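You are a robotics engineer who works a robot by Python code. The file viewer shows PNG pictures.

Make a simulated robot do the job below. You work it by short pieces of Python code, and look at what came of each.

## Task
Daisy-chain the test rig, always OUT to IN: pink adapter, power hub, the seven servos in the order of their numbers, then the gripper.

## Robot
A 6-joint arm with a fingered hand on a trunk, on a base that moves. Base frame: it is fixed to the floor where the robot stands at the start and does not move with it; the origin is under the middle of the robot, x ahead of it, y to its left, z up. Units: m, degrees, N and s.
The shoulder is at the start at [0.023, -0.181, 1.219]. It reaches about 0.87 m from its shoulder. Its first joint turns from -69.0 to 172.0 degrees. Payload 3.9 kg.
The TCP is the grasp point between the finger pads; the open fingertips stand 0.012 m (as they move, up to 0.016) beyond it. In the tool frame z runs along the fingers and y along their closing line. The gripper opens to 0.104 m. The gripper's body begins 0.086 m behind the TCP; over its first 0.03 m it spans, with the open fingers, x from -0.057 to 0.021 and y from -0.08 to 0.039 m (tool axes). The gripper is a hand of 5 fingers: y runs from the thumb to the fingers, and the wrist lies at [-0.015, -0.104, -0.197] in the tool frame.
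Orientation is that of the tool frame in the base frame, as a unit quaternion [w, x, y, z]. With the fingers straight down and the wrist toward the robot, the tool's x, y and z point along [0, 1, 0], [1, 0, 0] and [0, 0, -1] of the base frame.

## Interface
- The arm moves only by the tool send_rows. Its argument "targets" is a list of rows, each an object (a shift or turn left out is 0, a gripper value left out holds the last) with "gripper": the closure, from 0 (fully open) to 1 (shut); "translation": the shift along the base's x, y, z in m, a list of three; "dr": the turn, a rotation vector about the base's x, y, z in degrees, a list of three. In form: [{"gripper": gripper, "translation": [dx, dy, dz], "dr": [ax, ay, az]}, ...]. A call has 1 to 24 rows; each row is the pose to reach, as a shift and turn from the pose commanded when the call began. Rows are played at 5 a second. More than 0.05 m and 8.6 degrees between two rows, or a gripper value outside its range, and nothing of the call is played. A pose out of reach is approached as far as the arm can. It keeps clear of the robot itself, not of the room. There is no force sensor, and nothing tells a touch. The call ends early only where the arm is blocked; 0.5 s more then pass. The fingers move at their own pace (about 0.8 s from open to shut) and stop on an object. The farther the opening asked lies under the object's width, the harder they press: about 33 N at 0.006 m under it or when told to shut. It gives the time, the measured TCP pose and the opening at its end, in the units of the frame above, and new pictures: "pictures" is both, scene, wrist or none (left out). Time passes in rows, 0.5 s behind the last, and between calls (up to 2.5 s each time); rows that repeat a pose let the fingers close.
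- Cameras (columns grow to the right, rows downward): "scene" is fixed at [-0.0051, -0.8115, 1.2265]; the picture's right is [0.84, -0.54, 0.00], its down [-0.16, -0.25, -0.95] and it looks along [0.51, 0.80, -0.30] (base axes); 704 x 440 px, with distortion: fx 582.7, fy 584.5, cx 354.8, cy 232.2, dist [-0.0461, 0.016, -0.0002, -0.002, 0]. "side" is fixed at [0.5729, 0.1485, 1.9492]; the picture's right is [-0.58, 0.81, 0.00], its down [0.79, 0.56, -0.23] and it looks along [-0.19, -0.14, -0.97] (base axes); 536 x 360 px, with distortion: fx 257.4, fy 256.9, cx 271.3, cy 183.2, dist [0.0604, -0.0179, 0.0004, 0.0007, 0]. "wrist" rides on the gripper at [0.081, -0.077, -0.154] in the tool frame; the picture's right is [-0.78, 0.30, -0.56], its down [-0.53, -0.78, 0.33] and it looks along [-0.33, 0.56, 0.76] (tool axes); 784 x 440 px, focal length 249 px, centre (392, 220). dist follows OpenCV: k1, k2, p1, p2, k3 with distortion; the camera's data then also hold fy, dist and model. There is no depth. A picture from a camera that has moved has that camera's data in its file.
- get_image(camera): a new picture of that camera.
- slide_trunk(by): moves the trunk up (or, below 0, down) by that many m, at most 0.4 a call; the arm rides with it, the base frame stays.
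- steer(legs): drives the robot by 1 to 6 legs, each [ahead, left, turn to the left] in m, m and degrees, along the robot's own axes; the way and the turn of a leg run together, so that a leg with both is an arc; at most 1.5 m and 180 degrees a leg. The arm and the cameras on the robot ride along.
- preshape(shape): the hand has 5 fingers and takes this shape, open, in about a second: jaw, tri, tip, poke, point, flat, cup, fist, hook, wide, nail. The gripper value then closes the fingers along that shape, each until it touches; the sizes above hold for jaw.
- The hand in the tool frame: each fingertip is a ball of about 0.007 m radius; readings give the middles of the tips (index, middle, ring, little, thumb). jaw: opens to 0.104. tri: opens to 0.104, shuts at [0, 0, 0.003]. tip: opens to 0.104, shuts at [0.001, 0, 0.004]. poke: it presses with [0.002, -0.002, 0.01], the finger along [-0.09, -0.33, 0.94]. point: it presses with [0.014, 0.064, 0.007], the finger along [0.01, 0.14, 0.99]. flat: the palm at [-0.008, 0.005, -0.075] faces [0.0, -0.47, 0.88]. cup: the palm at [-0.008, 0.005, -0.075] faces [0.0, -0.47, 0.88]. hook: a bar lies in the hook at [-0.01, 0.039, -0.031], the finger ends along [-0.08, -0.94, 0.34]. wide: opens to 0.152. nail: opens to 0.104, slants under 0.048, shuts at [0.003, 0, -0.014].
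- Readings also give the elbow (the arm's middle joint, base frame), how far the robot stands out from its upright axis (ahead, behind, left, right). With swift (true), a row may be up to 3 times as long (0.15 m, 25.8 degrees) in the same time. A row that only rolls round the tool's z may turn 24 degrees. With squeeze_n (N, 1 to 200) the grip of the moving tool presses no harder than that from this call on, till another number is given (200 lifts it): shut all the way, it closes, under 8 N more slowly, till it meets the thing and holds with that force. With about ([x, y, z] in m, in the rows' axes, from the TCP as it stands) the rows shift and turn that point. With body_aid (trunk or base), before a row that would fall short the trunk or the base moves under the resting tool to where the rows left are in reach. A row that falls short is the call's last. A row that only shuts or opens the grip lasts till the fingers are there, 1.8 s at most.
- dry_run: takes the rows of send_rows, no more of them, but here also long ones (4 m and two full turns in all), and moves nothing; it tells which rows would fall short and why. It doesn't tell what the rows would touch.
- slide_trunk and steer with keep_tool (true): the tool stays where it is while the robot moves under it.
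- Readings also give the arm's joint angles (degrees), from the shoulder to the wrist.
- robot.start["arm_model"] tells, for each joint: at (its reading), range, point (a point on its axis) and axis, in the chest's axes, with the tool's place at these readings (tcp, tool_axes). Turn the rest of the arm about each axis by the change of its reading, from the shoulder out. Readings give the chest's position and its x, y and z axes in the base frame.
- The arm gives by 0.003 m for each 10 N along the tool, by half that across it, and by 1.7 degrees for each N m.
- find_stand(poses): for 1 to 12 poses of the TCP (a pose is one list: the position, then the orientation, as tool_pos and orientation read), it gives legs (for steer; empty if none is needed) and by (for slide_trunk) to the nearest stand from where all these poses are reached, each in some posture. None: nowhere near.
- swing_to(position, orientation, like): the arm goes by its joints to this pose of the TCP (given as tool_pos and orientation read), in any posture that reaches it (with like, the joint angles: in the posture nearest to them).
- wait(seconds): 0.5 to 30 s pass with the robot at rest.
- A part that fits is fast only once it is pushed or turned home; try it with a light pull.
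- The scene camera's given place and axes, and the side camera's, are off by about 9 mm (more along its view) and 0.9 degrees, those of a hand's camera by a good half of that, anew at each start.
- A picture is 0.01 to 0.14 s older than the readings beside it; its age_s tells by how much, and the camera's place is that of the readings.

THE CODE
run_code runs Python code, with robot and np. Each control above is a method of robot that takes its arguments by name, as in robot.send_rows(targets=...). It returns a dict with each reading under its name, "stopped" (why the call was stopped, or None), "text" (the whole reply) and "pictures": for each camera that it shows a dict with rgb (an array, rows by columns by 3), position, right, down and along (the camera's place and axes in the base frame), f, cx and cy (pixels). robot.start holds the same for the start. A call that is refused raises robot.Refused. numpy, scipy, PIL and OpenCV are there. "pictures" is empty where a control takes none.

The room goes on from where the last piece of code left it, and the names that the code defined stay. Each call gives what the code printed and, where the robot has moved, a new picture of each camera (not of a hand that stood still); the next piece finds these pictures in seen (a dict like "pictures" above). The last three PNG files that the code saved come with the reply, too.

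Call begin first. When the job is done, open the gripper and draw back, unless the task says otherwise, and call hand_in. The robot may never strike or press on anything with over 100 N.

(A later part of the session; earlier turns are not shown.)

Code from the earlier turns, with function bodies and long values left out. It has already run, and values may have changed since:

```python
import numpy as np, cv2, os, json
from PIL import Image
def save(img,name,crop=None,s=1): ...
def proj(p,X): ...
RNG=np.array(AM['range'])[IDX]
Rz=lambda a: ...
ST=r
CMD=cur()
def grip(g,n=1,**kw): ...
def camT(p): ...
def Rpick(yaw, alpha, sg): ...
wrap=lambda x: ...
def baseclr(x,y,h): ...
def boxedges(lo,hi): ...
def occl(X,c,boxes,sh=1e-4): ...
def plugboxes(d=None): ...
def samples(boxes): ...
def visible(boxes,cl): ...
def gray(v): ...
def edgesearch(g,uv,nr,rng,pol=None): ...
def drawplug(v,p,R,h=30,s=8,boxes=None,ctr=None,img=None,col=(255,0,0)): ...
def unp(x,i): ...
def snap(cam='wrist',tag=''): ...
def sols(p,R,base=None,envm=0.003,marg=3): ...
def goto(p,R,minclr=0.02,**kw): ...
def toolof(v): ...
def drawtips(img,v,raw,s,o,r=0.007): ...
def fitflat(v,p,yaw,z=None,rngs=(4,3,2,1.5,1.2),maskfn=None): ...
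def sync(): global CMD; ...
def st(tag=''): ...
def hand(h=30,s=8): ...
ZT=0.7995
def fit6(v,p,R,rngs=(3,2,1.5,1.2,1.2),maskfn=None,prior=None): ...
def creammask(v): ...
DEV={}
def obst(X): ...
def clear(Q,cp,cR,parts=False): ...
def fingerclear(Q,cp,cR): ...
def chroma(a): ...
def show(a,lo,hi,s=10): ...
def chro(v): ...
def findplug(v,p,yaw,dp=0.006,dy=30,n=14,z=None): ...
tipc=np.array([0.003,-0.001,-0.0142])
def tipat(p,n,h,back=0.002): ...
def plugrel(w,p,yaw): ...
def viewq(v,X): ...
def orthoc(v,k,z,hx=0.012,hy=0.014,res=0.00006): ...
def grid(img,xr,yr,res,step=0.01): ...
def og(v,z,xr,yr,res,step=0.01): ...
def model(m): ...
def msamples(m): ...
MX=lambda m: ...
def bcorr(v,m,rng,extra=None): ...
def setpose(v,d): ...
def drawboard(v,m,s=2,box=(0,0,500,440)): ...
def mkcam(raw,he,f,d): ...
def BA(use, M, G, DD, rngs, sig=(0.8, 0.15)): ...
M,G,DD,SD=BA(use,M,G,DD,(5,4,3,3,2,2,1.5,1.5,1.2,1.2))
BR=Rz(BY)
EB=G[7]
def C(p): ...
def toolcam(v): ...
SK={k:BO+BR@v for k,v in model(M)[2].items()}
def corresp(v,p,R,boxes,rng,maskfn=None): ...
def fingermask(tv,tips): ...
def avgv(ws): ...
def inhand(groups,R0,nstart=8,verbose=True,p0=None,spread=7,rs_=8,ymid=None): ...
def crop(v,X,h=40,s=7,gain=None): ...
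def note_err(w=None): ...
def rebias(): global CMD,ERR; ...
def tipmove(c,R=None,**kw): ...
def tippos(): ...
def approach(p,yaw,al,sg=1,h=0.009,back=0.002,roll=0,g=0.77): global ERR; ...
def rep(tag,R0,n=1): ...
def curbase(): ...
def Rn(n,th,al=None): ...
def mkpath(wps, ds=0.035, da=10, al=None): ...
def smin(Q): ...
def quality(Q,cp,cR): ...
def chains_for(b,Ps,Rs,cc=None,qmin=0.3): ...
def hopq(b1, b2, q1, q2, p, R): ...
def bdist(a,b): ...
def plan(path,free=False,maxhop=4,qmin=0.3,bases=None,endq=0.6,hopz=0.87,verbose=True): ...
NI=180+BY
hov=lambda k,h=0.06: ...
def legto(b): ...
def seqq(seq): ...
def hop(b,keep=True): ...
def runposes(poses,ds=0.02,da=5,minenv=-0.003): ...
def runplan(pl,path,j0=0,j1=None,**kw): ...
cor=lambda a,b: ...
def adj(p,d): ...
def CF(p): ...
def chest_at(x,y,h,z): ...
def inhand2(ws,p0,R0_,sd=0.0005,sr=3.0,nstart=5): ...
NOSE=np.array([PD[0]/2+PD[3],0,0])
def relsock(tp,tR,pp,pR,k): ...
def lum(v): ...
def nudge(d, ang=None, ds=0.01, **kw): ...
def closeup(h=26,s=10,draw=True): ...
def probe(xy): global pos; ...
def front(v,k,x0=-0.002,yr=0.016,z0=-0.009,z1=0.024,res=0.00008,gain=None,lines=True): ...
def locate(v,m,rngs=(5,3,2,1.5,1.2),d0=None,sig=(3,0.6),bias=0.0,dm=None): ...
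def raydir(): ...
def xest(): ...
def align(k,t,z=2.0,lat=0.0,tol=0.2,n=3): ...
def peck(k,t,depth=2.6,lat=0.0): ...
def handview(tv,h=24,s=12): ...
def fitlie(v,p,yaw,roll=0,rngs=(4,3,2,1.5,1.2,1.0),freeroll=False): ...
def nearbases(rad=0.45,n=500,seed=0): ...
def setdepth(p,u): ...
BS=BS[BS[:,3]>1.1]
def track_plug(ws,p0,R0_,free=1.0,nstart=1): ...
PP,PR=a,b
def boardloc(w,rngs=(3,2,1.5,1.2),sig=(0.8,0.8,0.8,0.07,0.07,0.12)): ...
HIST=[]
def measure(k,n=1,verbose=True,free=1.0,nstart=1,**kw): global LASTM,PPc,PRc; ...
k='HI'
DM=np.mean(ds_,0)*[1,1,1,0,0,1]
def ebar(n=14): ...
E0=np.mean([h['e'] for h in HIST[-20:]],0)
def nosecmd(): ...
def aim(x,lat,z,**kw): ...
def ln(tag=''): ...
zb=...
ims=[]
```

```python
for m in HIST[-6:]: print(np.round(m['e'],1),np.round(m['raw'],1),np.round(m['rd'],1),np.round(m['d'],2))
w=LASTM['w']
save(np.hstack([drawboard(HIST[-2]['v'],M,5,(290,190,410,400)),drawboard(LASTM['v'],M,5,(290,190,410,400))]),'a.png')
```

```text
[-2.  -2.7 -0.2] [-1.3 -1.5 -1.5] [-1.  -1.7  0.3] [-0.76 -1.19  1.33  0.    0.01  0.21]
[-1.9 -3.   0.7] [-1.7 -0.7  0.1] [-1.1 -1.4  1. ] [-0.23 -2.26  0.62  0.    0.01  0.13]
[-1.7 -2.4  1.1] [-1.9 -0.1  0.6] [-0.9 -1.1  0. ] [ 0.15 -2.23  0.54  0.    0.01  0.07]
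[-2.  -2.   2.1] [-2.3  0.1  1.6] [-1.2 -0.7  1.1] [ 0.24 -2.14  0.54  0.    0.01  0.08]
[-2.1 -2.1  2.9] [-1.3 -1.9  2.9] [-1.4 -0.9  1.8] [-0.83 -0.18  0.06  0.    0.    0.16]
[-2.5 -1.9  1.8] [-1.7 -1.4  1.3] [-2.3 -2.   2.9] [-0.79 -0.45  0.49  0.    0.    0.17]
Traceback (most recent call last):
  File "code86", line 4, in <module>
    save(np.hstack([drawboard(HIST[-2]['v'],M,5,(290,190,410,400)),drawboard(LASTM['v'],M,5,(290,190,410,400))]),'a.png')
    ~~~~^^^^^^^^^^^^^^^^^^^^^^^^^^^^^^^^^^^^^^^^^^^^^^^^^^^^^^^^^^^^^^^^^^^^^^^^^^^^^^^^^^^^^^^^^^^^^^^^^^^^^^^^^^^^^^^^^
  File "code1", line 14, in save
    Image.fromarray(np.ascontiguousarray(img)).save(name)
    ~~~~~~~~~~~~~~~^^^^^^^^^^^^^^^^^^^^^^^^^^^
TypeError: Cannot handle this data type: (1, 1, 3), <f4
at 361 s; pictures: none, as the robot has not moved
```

```python
def save(img,name,crop=None,s=1):
    if isinstance(img,dict): img=img['rgb']
    if crop is not None:
        x0,y0,x1,y1=crop; img=img[y0:y1,x0:x1]
    if s!=1: img=cv2.resize(img,None,fx=s,fy=s,interpolation=cv2.INTER_CUBIC)
    Image.fromarray(np.ascontiguousarray(np.clip(img,0,255).astype(np.uint8))).save(name)
save(np.hstack([drawboard(HIST[-2]['v'],M,6,(300,200,410,360)),drawboard(LASTM['v'],M,6,(300,200,410,360))]),'a.png')
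```

```text
at 361 s; pictures: a.png
```

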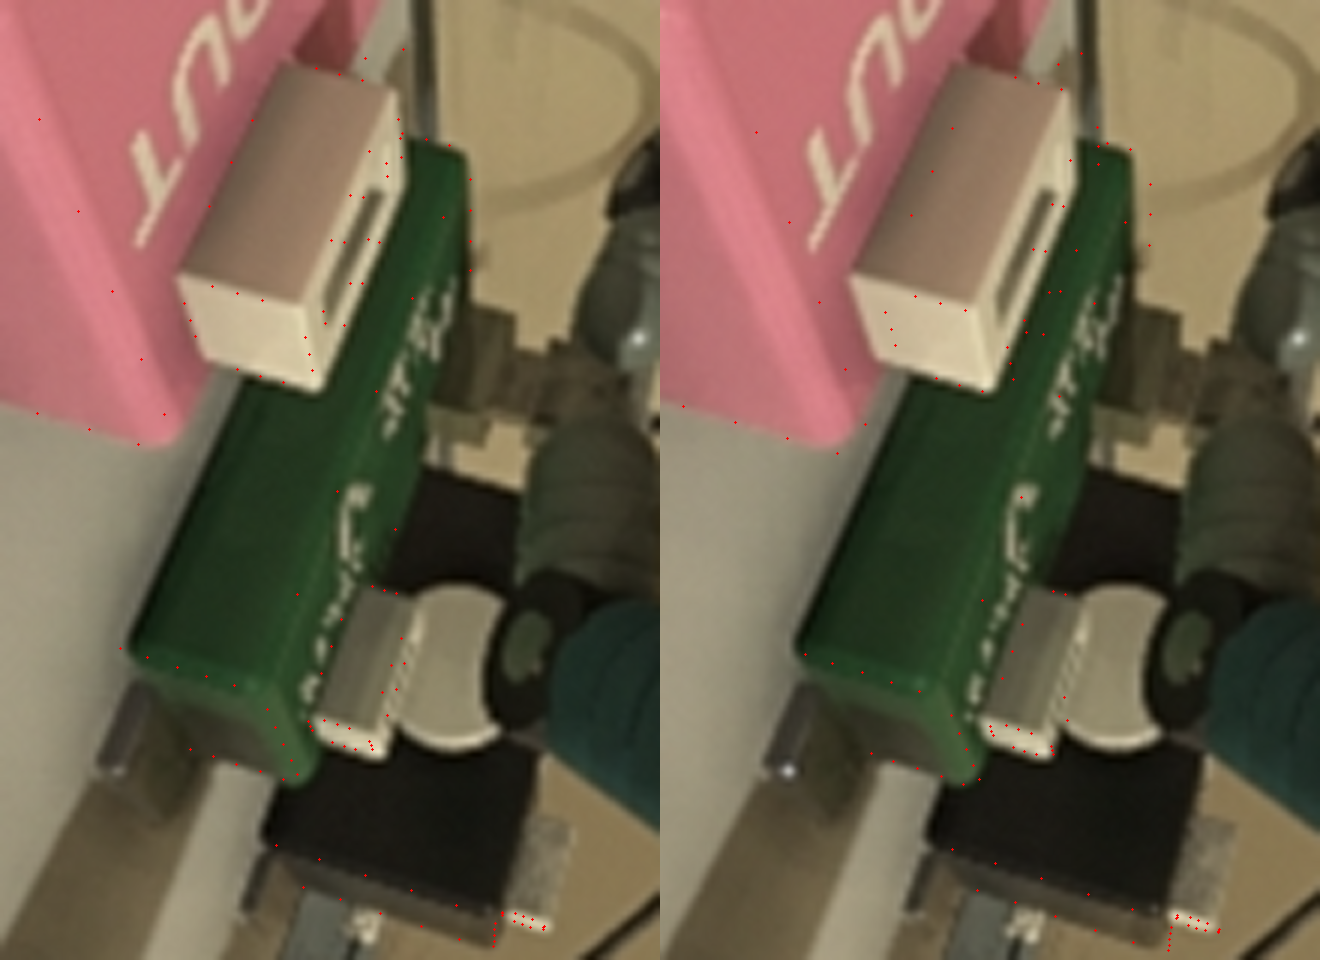

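```python
HM=np.zeros((440,784),np.uint8);cv2.fillPoly(HM,[np.array([[470,172],[560,207],[670,285],[784,287],[784,440],[567,440],[490,335],[440,366],[375,335],[375,300],[383,285],[385,275],[385,256],[392,250],[398,232],[422,195]])],1)
HM0=HM.copy()
def plugmask():
    global HM
    HM=HM0.copy();tv=toolcam({'rgb':None})
    for lo,hi in plugboxes():
        X=np.array([[a,b,c] for a in(lo[0],hi[0]) for b in(lo[1],hi[1]) for c in(lo[2],hi[2])]);uv=proj(tv,PPc+X@PRc.T)
        cv2.fillConvexPoly(HM,cv2.convexHull(np.round(uv).astype(np.int32)),1)
def boardloc(w,rngs=(2.5,1.8,1.3,1.1),sig=(0.8,0.8,0.8,0.07,0.07,0.12),starts=None):
    v=C(w);gray(v);best=None;c0_,R0_=camT(v);inits=[DM.copy()]
    if HIST:
        m=HIST[-1];tp0=toolof(w)[0]
        for f in (0,1):
            t=m['tp']+f*(CMD[0]-(SK[m['k']]+BR@m['cmd']/1000));d=DM.copy();d[:3]=(t-tp0)*1000
            if np.abs(d[:3]-DM[:3]).max()<3 and min(np.abs(d[:3]-i[:3]).max() for i in inits)>0.4: inits.append(d)
    if starts: inits+=[DM+np.r_[s,0,0,0] for s in starts]
    for d0 in inits:
        out=locate(v,M,rngs,d0,sig,EB,DM)
        if best is None or out[1]>best[1]: best=out
    d,sc1,sw,s=best;v2=setpose(v,d)
    c,Rc=camT(v2);tv=toolcam(w);ct,Rt=camT(tv);R=Rc@Rt.T;cov=np.linalg.inv(s.jac.T@s.jac)*0.45**2
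    return c-R@ct,R,v2,d,(round(sc1),round(sw),np.round(np.sqrt(np.diag(cov)),2))
plugmask()
measure(k,1,starts=[(0,0,1.3),(0,0,-1.3),(0,1.2,0),(0,-1.2,0)])
ims=[front(LASTM['v'],k,res=0.0001)]
for zt in (-7.8,-8.8,-9.8):
    L=LASTM['r'][2]-zt
    aim(-0.3+0.3*L,-0.3*L,zt);z,lag=ln(zt);ims.append(front(LASTM['v'],k,res=0.0001))
    if z<-5.8 or lag>5.5 or ST['grip_width']<0.005: break
save(np.hstack(ims),'a.png')
```

```text
rel [ 0.25 -0.14 -2.51] lat -0.25 ang [-1.1 -0.1 -0. ] | e [-2.42 -1.89  3.36] d [-0.8 -0.5  2.1] 17 0.73 | plug 23 [-0.53 -0.08 -0.33] 0.4 w 0.0076
-7.8 aim [ 1.3 -1.  -7.7] x 0.28 lat -0.32 z -2.52 lag [-1.1  0.9  5.2] plug [-0.64 -0.01 -0.4 ] 0.8 w 0.0076
-8.8 aim [ 1.6 -0.9 -8.4] x 0.66 lat -0.17 z -3.56 lag [-1.   1.   4.9] plug [-1.    0.13 -0.62] 0.1 w 0.0076
-9.8 aim [  1.6  -0.6 -10.4] x 0.53 lat 0.12 z -5.73 lag [-1.1  1.   4.7] plug [-0.52 -0.12 -0.32] -3.5 w 0.0072
at 363 s; pictures: scene, wrist, side, a.png
```

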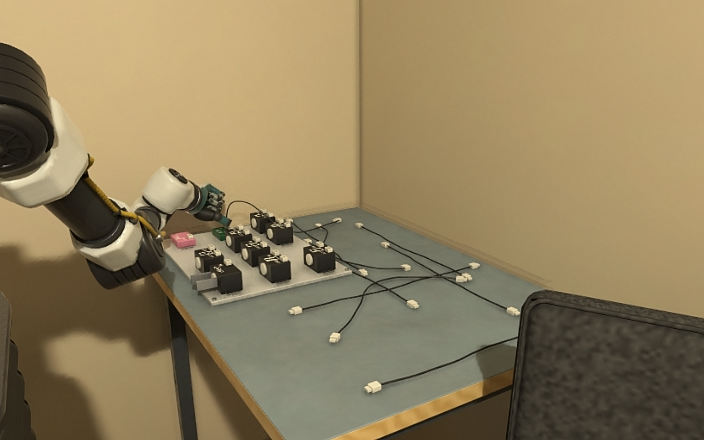

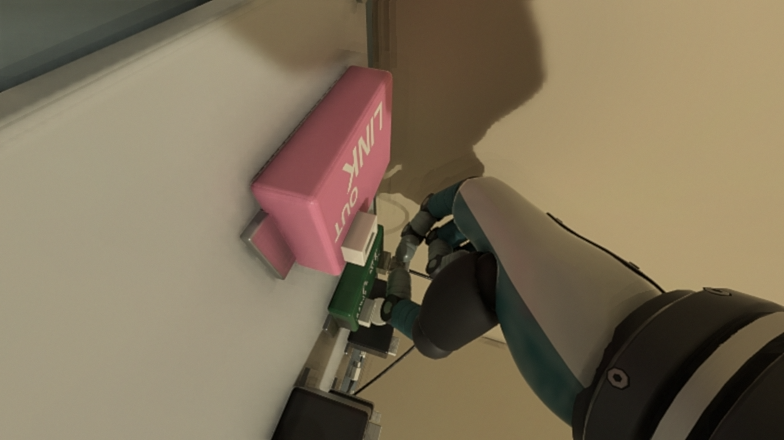

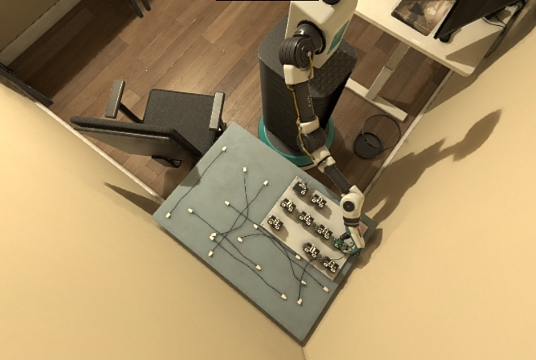

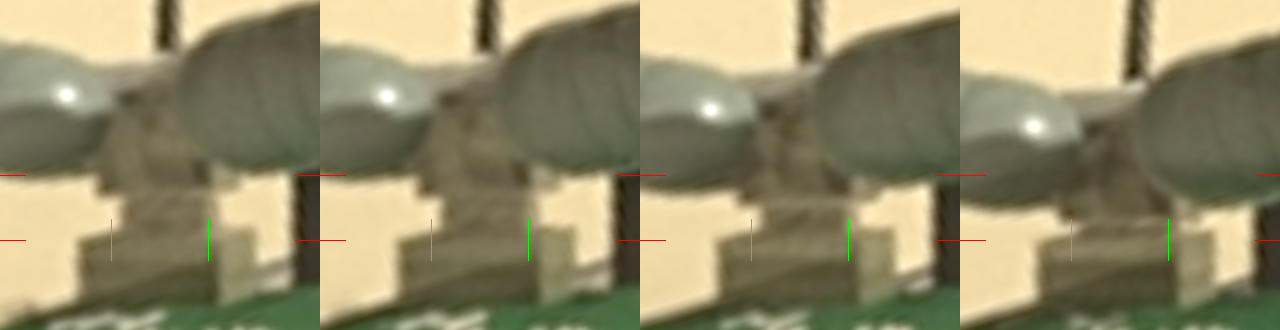

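```python
ims=[]
for zt in (-11.4,-12.4,-13.4):
    aim(1.6,-1.2,zt);z,lag=ln(zt);ims.append(front(LASTM['v'],k,res=0.0001))
    if lag>6.5 or ST['grip_width']<0.005: break
save(np.hstack(ims),'a.png')
```

```text
-11.4 aim [  1.6  -0.6 -11.3] x -0.35 lat 0.21 z -5.63 lag [-2.   0.7  5.7] plug [-0.65  0.17 -0.41] -1.9 w 0.0072
-12.4 aim [  1.6  -0.5 -12.3] x -0.20 lat 0.14 z -5.93 lag [-1.9  0.6  6.4] plug [-0.76  0.28 -0.48] -1.2 w 0.0071
-13.4 aim [  1.6  -0.5 -13.5] x 0.65 lat -0.06 z -6.25 lag [-1.   0.8  7.3] plug [-0.71  0.23 -0.44] -1.3 w 0.0071
at 364 s; pictures: scene, wrist, side, a.png
```

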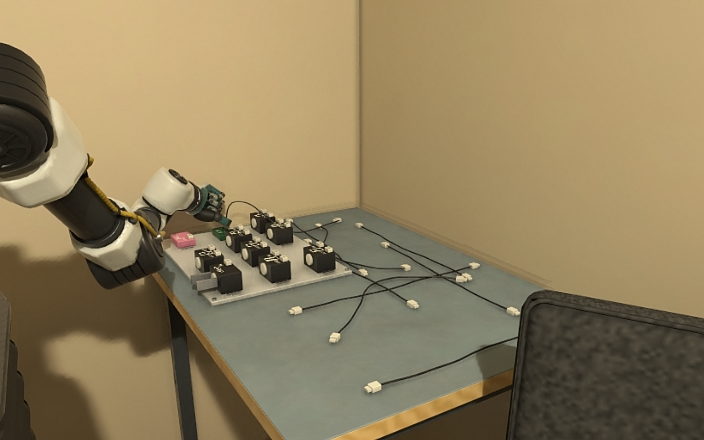

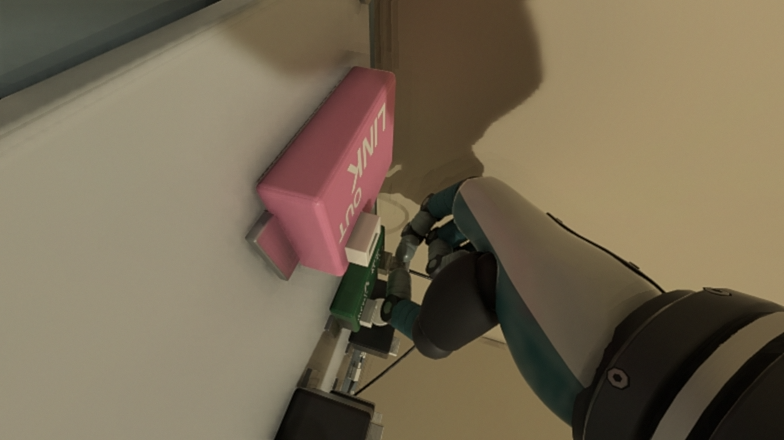

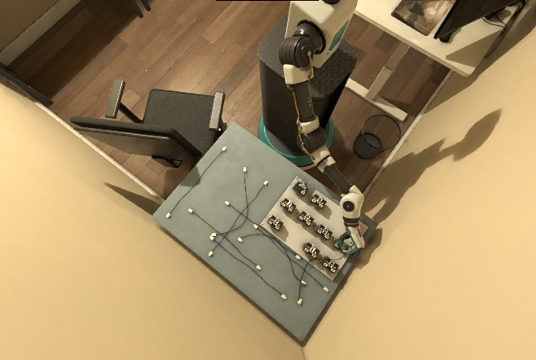

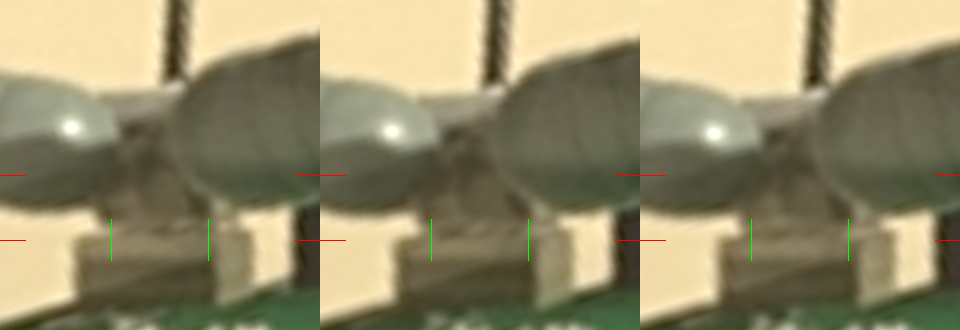

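```python
ims=[]
for xx,zt in ((2.2,-14.4),(1.5,-15.4),(2.6,-16.4)):
    aim(xx,-1.5,zt);z,lag=ln(zt);ims.append(front(LASTM['v'],k,res=0.00006,yr=0.012,z0=-0.008,z1=0.016))
    if ST['grip_width']<0.0055: break
save(np.hstack(ims),'a.png')
```

```text
-14.4 aim [  2.2  -0.9 -16.2] x 0.79 lat -0.33 z -8.28 lag [-1.5  0.9  8. ] plug [0.79 0.1  0.49] -0.1 w 0.0072
-15.4 aim [  1.5  -0.4 -15.8] x 0.71 lat 0.16 z -8.71 lag [-0.8  0.9  7.1] plug [1.1  0.19 0.69] -1.5 w 0.0072
-16.4 aim [  2.6  -0.6 -16.3] x 0.78 lat -0.06 z -8.63 lag [-1.9  0.8  7.8] plug [1.05 0.06 0.65] -1.1 w 0.0078
at 365 s; pictures: scene, wrist, side, a.png
```

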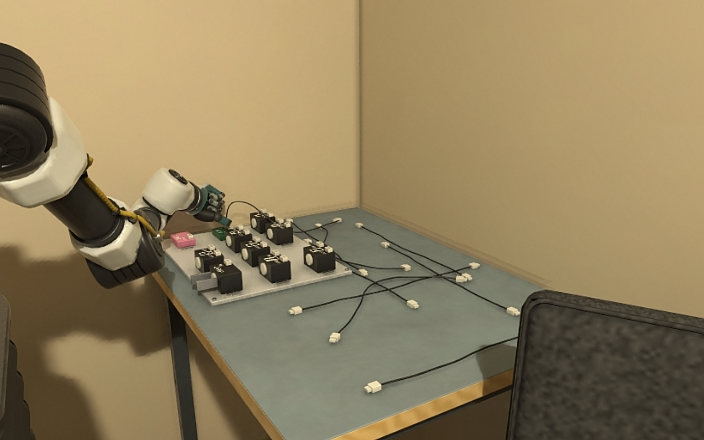

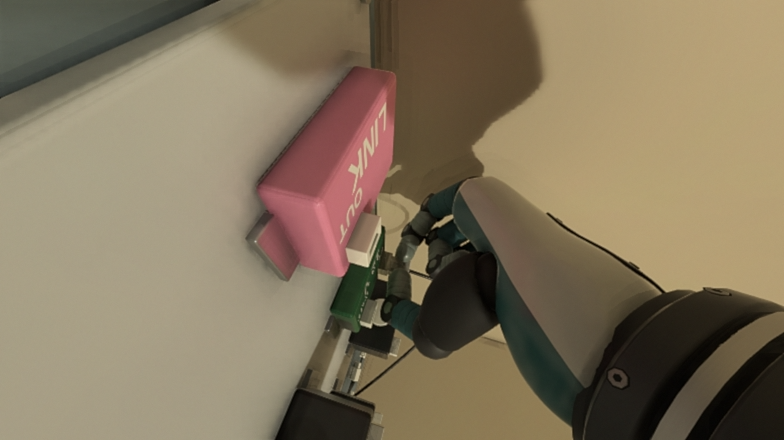

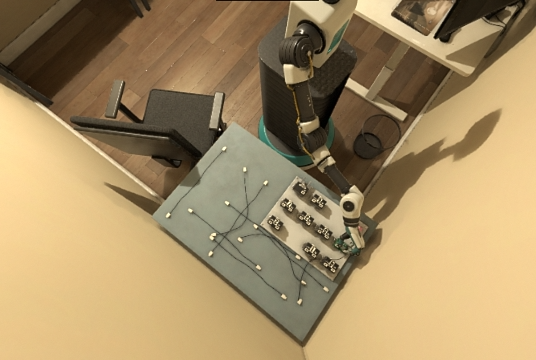

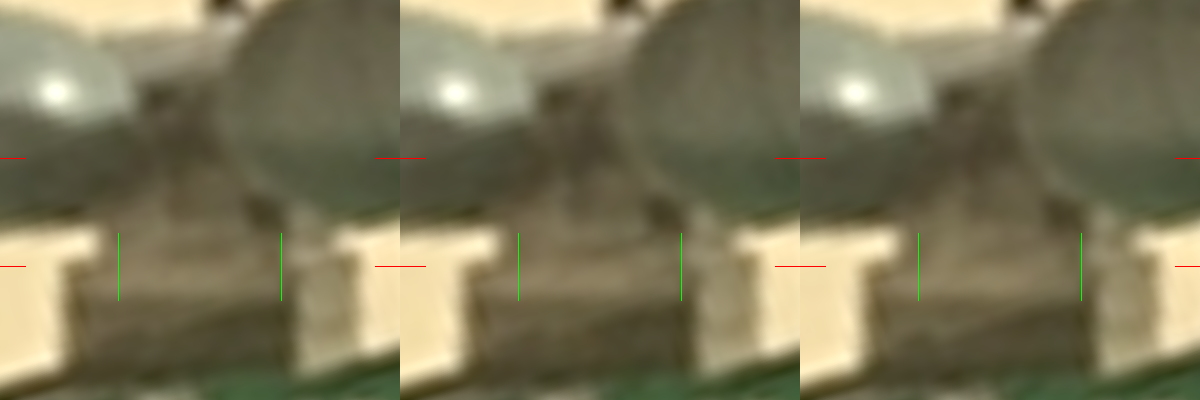

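```python
a=front(LASTM['v'],k,res=0.0001,yr=0.055,z0=-0.012,z1=0.025)
PPc,PRc=PP.copy(),PR.copy()
def look(k,**kw):
    w=snap();tp,tR,v2,d,info=boardloc(w,starts=[(0,0,1.3),(0,0,-1.3),(0,1.2,0),(0,-1.2,0)]);e=(tp-CMD[0])@BR*1000-E0
    print('lag',np.round(e,1),'hand',np.round((tp+tR@(PP+PR@NOSE)-SK[k])@BR*1000,2),info[:2],ST['grip_width']);return v2
aim(0.2,-0.2,-6.8,ds=0.002);look(k)
aim(0.0,0,-4.8,ds=0.002);v=look(k);b=front(v,k,res=0.0001,yr=0.055,z0=-0.012,z1=0.025)
aim(0.2,-0.2,-6.6,ds=0.002);look(k)
grip(0.80,3);v=look(k);c=front(v,k,res=0.0001,yr=0.055,z0=-0.012,z1=0.025)
save(np.vstack([a,b,c]),'a.png')
```

```text
lag [-0.8 -0.4  0.6] hand [-0.52 -0.62 -6.23] (14, 18) 0.007
lag [-0.3 -0.3 -0.7] hand [-0.22 -0.36 -5.5 ] (15, 19) 0.007
lag [-0.2  0.3  0.7] hand [ 0.01  0.08 -5.96] (15, 18) 0.0071
lag [0.8 0.4 0.1] hand [ 1.07  0.21 -6.57] (13, 16) 0.0211
at 369 s; pictures: scene, wrist, side, a.png
```

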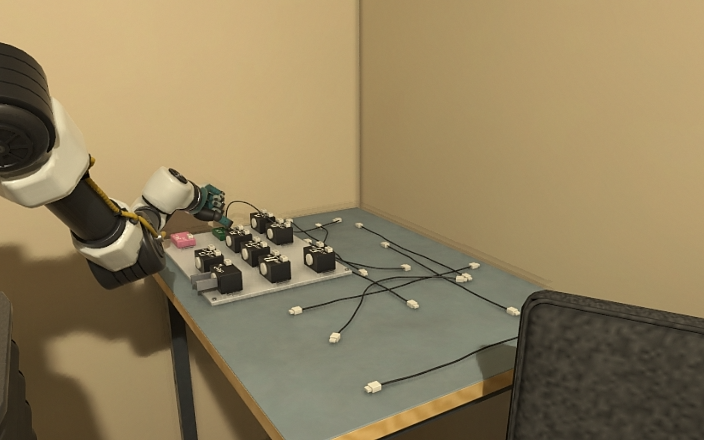

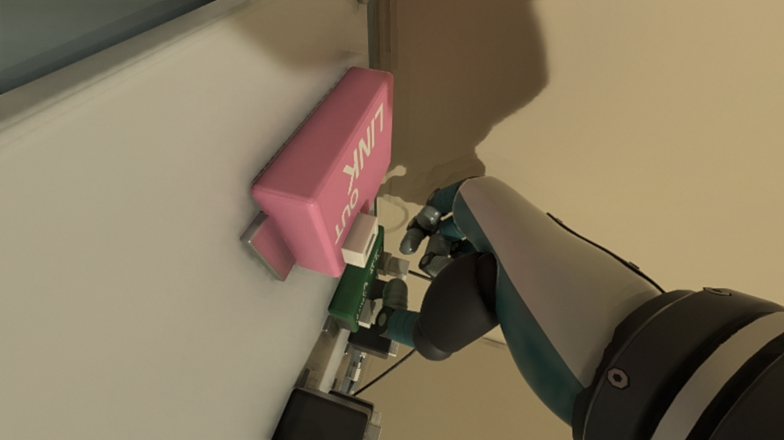

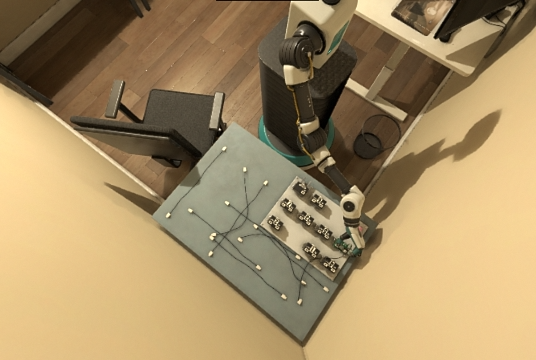

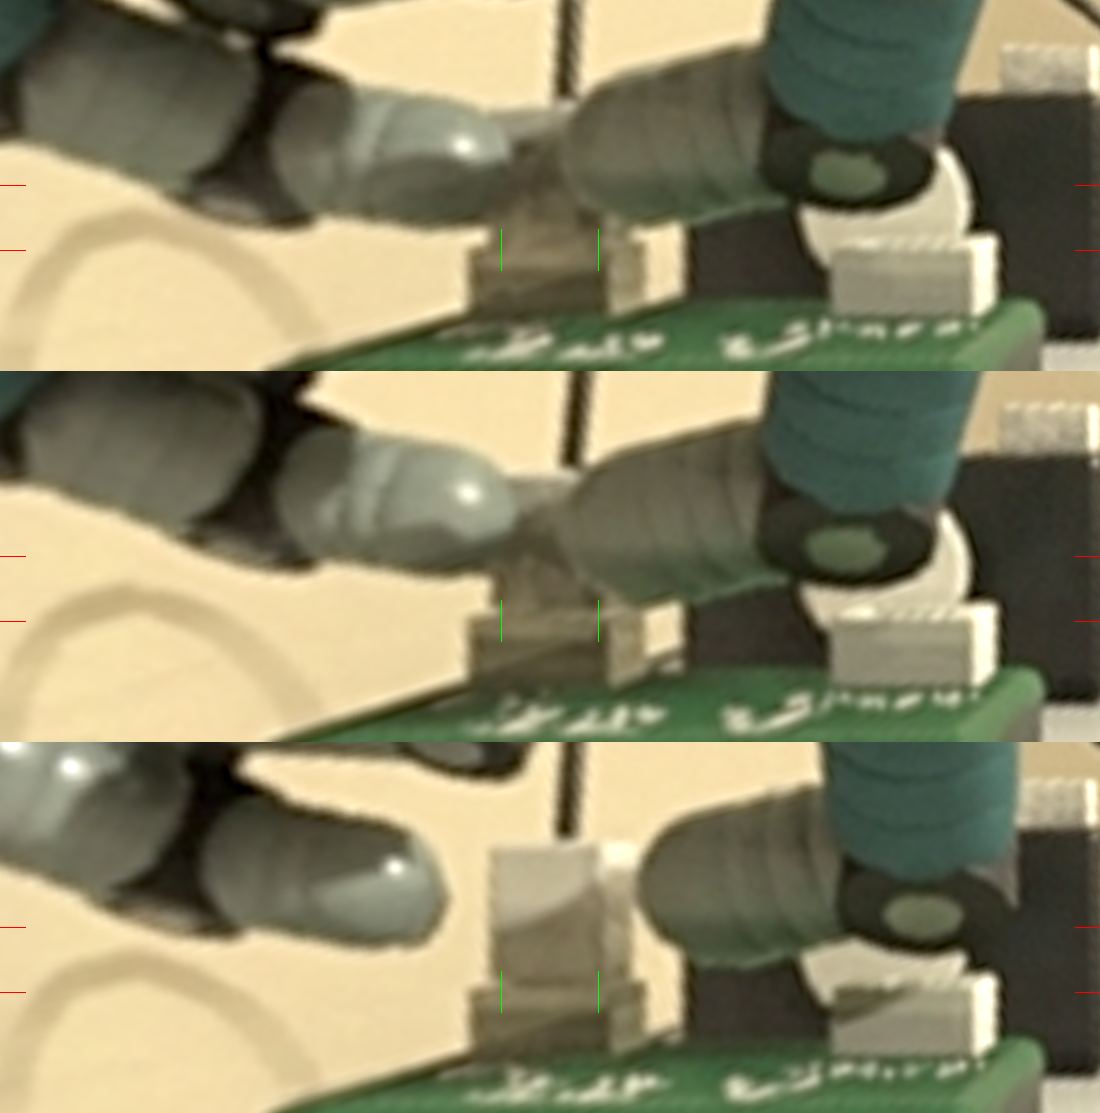

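```python
DONE=['HI']
nudge([-16,0,2],ds=0.004)
k='HO';LASTM['k']='HO'
aim(-16,0,-5,ds=0.008);grip(0.92,3,squeeze_n=5);st()
ims=[]
for x in (-8,-5,-3,-1.5,0):
    nudge(np.array([x,0,-5])-nosecmd(),ds=0.002);v=look(k);st(x);ims.append(front(v,k,res=0.00015,yr=0.055,z0=-0.010,z1=0.025)[:,:560])
    if x in(-8,0): ims.append(cv2.resize(snap('scene')['rgb'][200:245,190:298],(560,ims[-1].shape[0]),interpolation=cv2.INTER_CUBIC))
ims.append(ims[0]*0)
save(np.hstack([np.vstack(ims[:4]),np.vstack(ims[4:])]),'a.png')
```

```text
dp [-1.  -0.7  2.1] w 0.008 [0.0025, 0.0117, -0.0138] [0.0023, -0.0112, -0.014]
lag [ 0.8 -0.3 -0.4] hand [-7.18 -0.29 -5.37] (13, 16) 0.0105
-8 dp [-0.6 -2.4  1. ] w 0.0105 [0.0025, 0.0117, -0.0138] [0.0023, -0.0126, -0.0147]
lag [0.6 0.3 0.3] hand [-4.38  0.3  -4.69] (12, 15) 0.0104
-5 dp [-1.2 -2.3 -0.3] w 0.0104 [0.0025, 0.0117, -0.0138] [0.0023, -0.0126, -0.0147]
lag [-0.4  0.   0.5] hand [-3.39 -0.04 -4.53] (13, 16) 0.0105
-3 dp [-2.4 -0.4 -0.3] w 0.0105 [0.0025, 0.0117, -0.0138] [0.0023, -0.0126, -0.0147]
lag [-0.2 -0.   0.8] hand [-1.64 -0.07 -4.19] (14, 17) 0.0104
-1.5 dp [-2.7 -2.1  0.2] w 0.0104 [0.0025, 0.0117, -0.0138] [0.0023, -0.0126, -0.0147]
lag [-0.6  0.1  1.4] hand [-0.54  0.03 -3.61] (13, 17) 0.0091
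0 dp [-1.2 -3.   1. ] w 0.0091 [0.0029, 0.0104, -0.013] [0.0029, -0.0122, -0.0145]
at 378 s; pictures: scene, wrist, side, a.png
```

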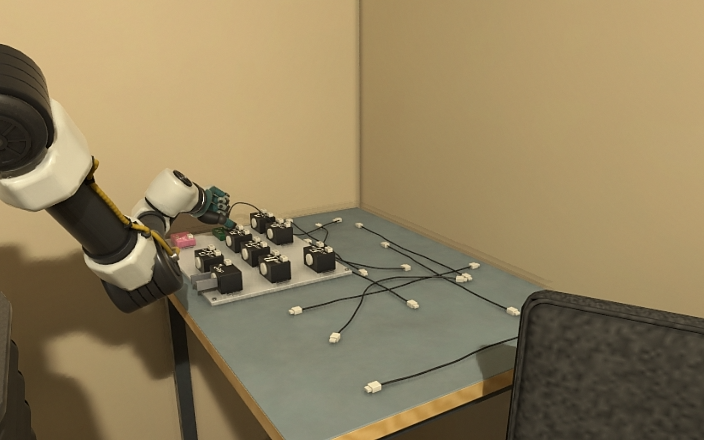

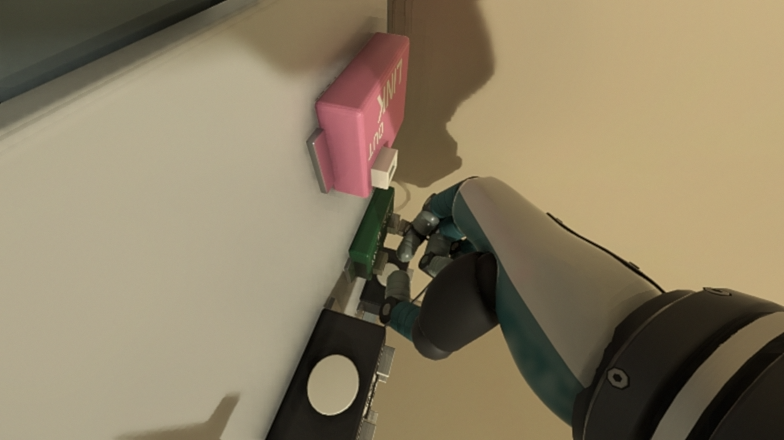

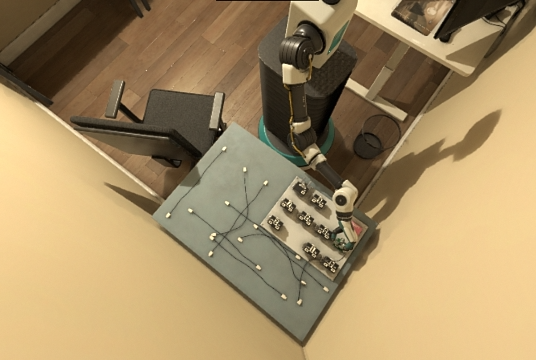

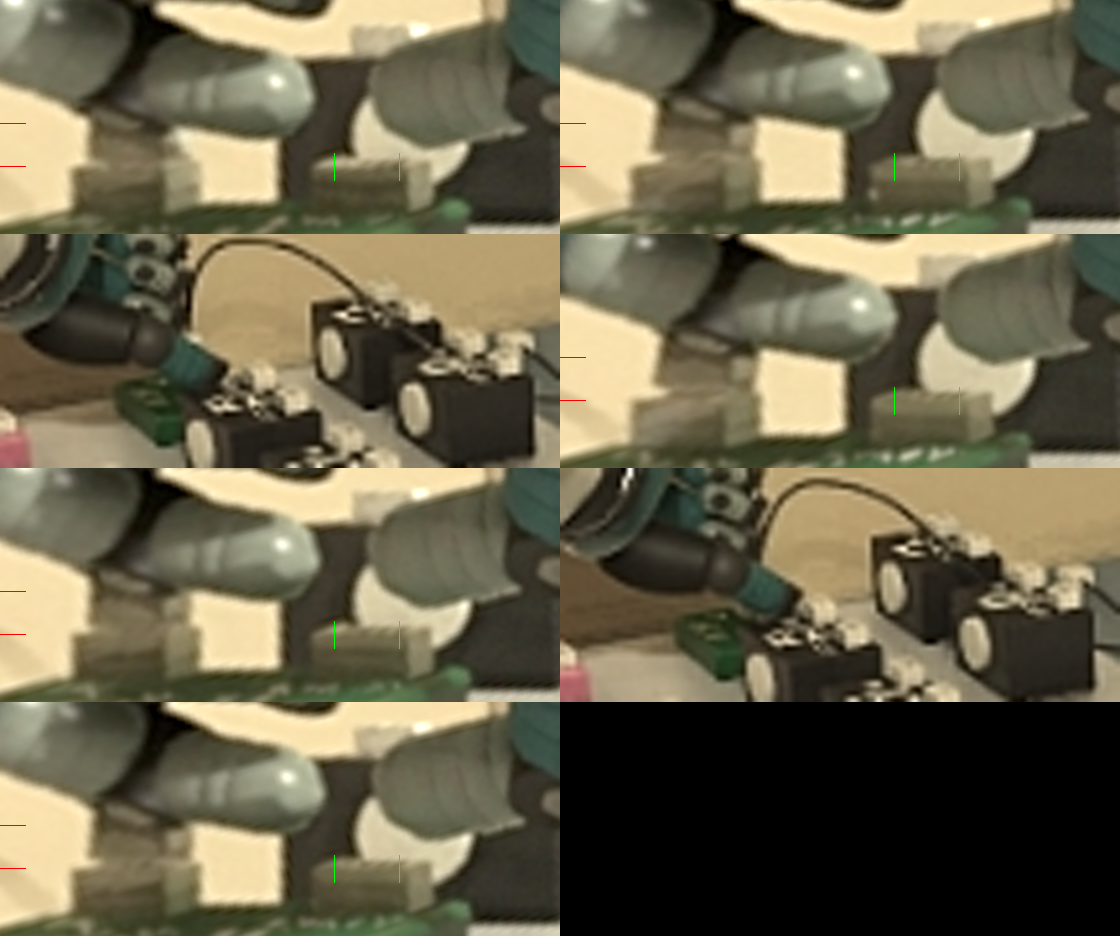

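```python
nudge([-20,-3,4],ds=0.005);grip(0.77,1);nudge([-5,0,50],ds=0.02);sync()
c0=tippos()
path=mkpath([[*c0,NI,90],[0.42,0.36,0.98,NI,80],[0.55,0.33,1.0,130,35],[0.66,0.34,0.95,60,5],[0.68,0.365,0.87,40,0],[0.685,0.37,0.835,40,0],[0.685,0.37,0.809,40,0]])
pl=plan(path)
runplan(pl,path,0,len(path)-3,ds=0.03,da=7)
w=snap();save(og(C(w),ZT+0.004,(0.55,0.8),(0.25,0.47),0.0004,0.05),'a.png')
```

```text
cover [314 315 313 328 357 369 349 329 312 297 294 295 275 256 252 249 234 227 231 201 169 121 102  86  39]
hop 1 132 106 reach 23 of 24
hop 2 700 62 reach 23 of 24
hop 3 700 50 reach 23 of 24
hop 4 700 42 reach 23 of 24
no plan
Traceback (most recent call last):
  File "code93", line 6, in <module>
    runplan(pl,path,0,len(path)-3,ds=0.03,da=7)
    ~~~~~~~^^^^^^^^^^^^^^^^^^^^^^^^^^^^^^^^^^^^
  File "code54", line 45, in runplan
    for i,(c,a,b) in enumerate(pl):
                     ~~~~~~~~~^^^^
TypeError: 'NoneType' object is not iterable
at 381 s; pictures: scene, wrist, side
```

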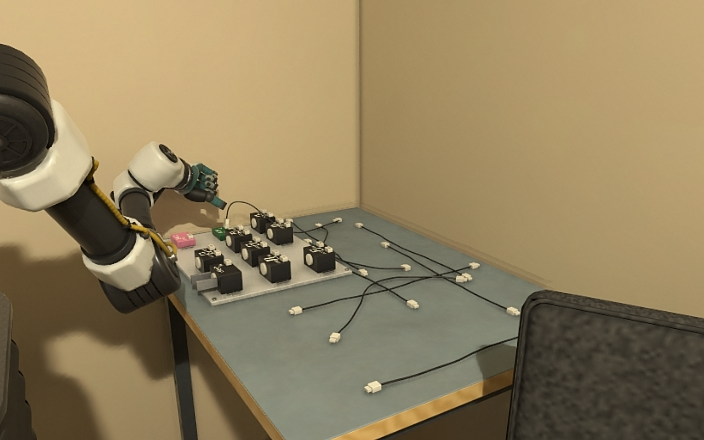

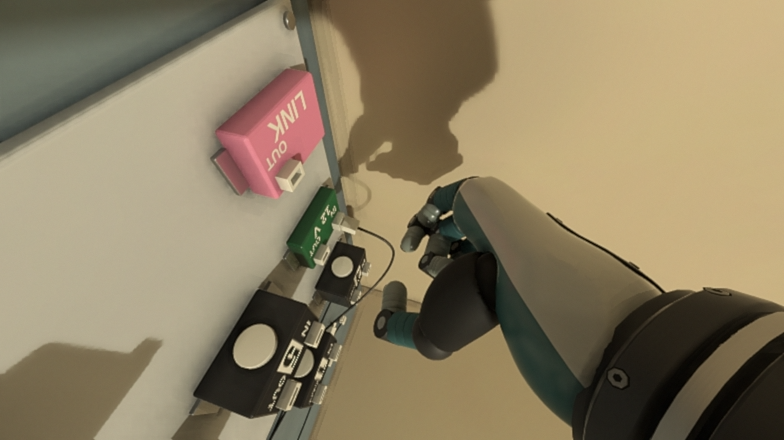

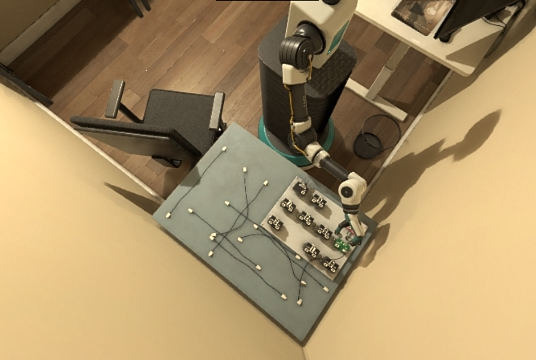

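```python
path=mkpath([[*c0,NI,90],[0.42,0.36,0.98,NI,80],[0.55,0.33,1.0,130,35],[0.66,0.33,0.95,80,10],[0.675,0.345,0.89,70,0]])
pl=plan(path)
runplan(pl,path,ds=0.03,da=7)
w=snap();save(og(C(w),ZT+0.004,(0.55,0.8),(0.25,0.47),0.0003,0.05),'a.png')
```

```text
cover [314 315 313 328 357 369 349 329 312 297 294 291 269 260 253 236 213 218 188]
hop 1 132 106 reach 18 of 18
base [-0.19 -0.17 85.8   1.17] poses 0 7 u 1.3 [ 33.  24.  76. -22. -55. -21.] [ 61.  37.  56.   3. -78.  -7.]
base [-0.12 -0.07 78.66  1.17] poses 7 18 u 1.29 [ 40.  38.  95.  10. -97.   2.] [ 46.  40.  49.  -3. -60.  92.]
hop to [-0.12  -0.072 78.3    1.169] want [-0.122 -0.07  78.66   1.17 ] u 0.94 tool moved [0.5 1.  1.5] q [ 41.  36.  95.   8. -98.   1.]
at 392 s; pictures: scene, wrist, side, a.png
```

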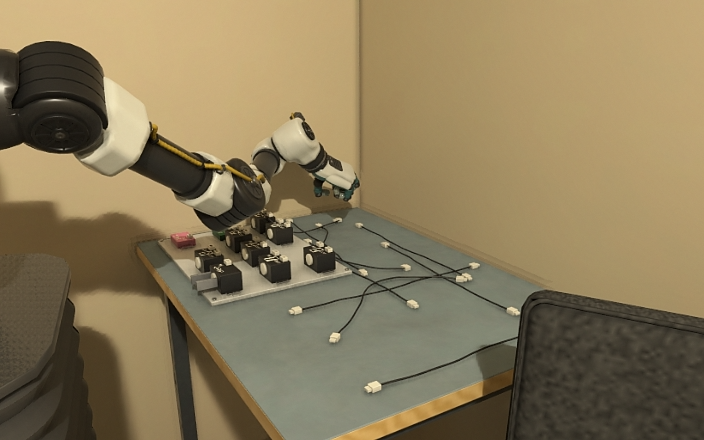

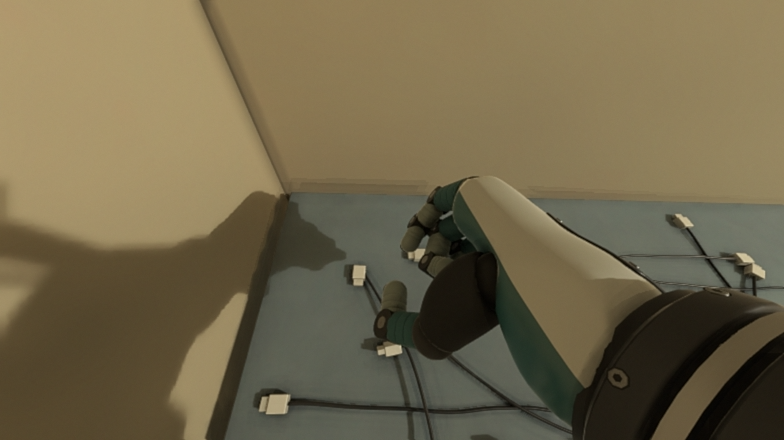

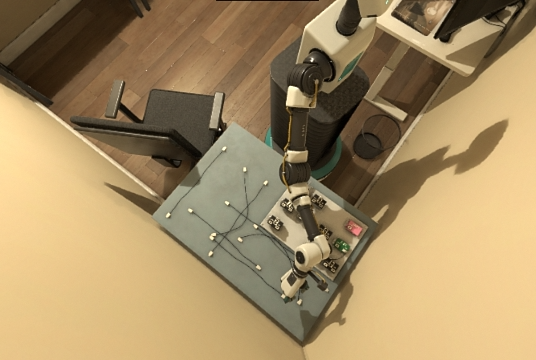

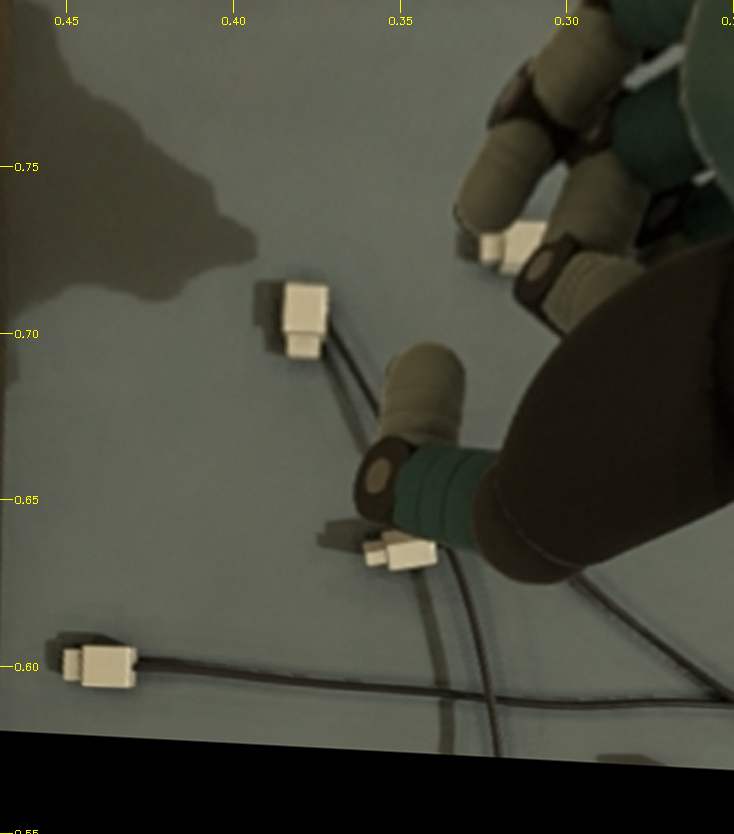

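```python
p,yaw,scr=findplug(C(w),[0.707,0.378,ZT],180,0.004,10);print(p,yaw,scr)
def RnA(n,al): return Rpick(n,al,1)
def goplan(wps,al=None,near=True,stop=0,**kw):
    path=mkpath(wps,al=al);pl=plan(path,bases=np.r_[nearbases(n=350),BS[::3]] if near else BS,verbose=False,**kw)
    if pl is None: raise RuntimeError('no plan')
    return pl,path
c0=tippos();pA=p.copy();yA=yaw%360
# upright = pitch 32 in the tilted parametrisation
wp=[[*c0,70,0],[0.69,0.36,0.90,130,32],[*tipat(pA,Rz(yA)[:,0],0.08,0),yA,32],[*tipat(pA,Rz(yA)[:,0],0.035,0),yA,32],[*tipat(pA,Rz(yA)[:,0],0.008,0),yA,32],[0.70,0.38,0.825,160,32],[0.675,0.39,0.825,100,32],[0.675,0.39,0.808,100,32],[0.675,0.39,0.835,100,32],[0.675,0.39,0.835,100,0],[0.675,0.39,0.808,100,0]]
pl,path=goplan(wp)
print([(j,np.round(path[j][0]+path[j][1]@tipc,3).tolist()) for j in range(8,18)])
```

```text
[0.7065 0.3784 0.8033] 176.73314050326 36.53083275833238
no plan
Traceback (most recent call last):
  File "code95", line 11, in <module>
    pl,path=goplan(wp)
            ~~~~~~^^^^
  File "code95", line 6, in goplan
    if pl is None: raise RuntimeError('no plan')
                   ^^^^^^^^^^^^^^^^^^^^^^^^^^^^^
RuntimeError: no plan
at 392 s; pictures: none, as the robot has not moved
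```

```python
import inspect, time
names=['cur','curq','curbase','chest','sync','upd','st','grip','move','tipmove','tippos','tipat','play','runposes','mkpath','plan','runplan','goplan','hop','sols','reach','chains_for','baseclr','clear','obst','Rpick','Rins','Rn','hov','snap','C','CF','ray','proj','tri','onz','ortho','og','crop','save','findplug','fitlie','approach','rep','inhand','track_plug','setdepth','drawplug','drawboard','boardloc','measure','nudge','aim','nosecmd','ln','look','front','closeup','plugmask','nearbases']
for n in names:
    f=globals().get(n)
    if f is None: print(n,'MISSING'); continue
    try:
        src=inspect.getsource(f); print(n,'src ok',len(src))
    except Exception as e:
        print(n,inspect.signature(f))
v=snap('side'); save(v['rgb'],'side.png',None,2) if False else None
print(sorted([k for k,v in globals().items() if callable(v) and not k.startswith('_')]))
```

```text
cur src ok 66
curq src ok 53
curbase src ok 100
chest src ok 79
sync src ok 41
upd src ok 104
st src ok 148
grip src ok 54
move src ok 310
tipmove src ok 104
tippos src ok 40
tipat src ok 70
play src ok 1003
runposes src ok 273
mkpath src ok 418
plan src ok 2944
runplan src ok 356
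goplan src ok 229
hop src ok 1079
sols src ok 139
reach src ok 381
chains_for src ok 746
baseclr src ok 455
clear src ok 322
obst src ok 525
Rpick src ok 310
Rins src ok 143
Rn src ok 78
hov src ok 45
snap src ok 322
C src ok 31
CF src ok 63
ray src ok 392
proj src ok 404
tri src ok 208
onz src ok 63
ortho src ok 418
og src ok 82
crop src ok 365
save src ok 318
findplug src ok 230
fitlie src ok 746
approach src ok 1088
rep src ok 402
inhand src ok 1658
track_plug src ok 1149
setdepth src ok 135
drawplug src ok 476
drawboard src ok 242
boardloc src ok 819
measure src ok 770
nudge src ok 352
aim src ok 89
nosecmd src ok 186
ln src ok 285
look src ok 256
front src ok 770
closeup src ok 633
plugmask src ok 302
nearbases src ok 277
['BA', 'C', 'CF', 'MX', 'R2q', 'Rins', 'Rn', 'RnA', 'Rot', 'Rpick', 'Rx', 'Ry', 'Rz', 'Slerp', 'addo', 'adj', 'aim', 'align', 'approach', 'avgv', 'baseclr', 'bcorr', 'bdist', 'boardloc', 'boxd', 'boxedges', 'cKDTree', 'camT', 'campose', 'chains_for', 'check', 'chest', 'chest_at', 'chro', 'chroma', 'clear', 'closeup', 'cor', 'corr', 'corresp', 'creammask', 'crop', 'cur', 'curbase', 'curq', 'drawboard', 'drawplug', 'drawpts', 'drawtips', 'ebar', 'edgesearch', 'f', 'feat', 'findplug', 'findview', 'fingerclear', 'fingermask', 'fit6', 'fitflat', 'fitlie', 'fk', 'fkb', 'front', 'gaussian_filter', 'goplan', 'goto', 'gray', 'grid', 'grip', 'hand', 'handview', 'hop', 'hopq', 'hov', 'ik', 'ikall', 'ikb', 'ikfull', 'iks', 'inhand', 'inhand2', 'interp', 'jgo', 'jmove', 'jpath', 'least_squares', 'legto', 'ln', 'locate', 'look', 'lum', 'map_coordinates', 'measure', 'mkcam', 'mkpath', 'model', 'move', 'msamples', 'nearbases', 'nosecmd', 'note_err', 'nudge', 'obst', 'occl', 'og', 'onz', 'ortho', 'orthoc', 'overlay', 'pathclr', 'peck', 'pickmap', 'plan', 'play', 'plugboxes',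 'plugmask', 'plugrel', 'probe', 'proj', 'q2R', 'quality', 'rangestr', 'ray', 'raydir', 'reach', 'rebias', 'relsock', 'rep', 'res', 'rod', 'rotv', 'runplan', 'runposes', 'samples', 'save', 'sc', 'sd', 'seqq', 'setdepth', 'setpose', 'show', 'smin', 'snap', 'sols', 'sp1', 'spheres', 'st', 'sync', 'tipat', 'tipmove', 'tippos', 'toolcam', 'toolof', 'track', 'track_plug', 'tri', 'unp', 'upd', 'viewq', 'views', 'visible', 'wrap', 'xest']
at 392 s; pictures: none, as the robot has not moved
```

```python
v=snap('side');w=snap();s=snap('scene')
from PIL import Image
Image.fromarray(og(CF(v),0.803,(0.2,0.82),(-0.37,0.5),0.001,0.05) if True else v['rgb']).save('a.png')
Image.fromarray(cv2.resize(w['rgb'],None,fx=1.6,fy=1.6,interpolation=cv2.INTER_CUBIC)).save('b.png')
Image.fromarray(cv2.resize(s['rgb'],None,fx=1.6,fy=1.6,interpolation=cv2.INTER_CUBIC)).save('c.png')
print(DEV, RNG)
```

```text
{'1': (array([0.4868, 0.2716, 0.8   ]), array([0.5268, 0.3296, 0.853 ])), '2': (array([0.4822, 0.0847, 0.8   ]), array([0.5222, 0.1427, 0.853 ])), '3': (array([0.3902, 0.1812, 0.8   ]), array([0.4302, 0.2392, 0.853 ])), '4': (array([0.4889, 0.3645, 0.8   ]), array([0.5289, 0.4225, 0.853 ])), '5': (array([0.3928, 0.2743, 0.8   ]), array([0.4328, 0.3323, 0.853 ])), '6': (array([0.2967, 0.1838, 0.8   ]), array([0.3367, 0.2418, 0.853 ])), '7': (array([0.3883, 0.0873, 0.8   ]), array([0.4283, 0.1453, 0.853 ])), 'H': (array([0.3976, 0.3661, 0.8   ]), array([0.4356, 0.4261, 0.833 ])), 'L': (array([0.3042, 0.3629, 0.8   ]), array([0.3462, 0.4249, 0.833 ])), 'G': (array([0.2508, 0.089 , 0.8   ]), array([0.3378, 0.149 , 0.853 ]))} [[ -66.  170.]
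 [ -23.  147.]
 [   2.  144.]
 [-164.  164.]
 [-115.  115.]
 [-172.  172.]]
at 392 s; pictures: a.png, b.png, c.png
```

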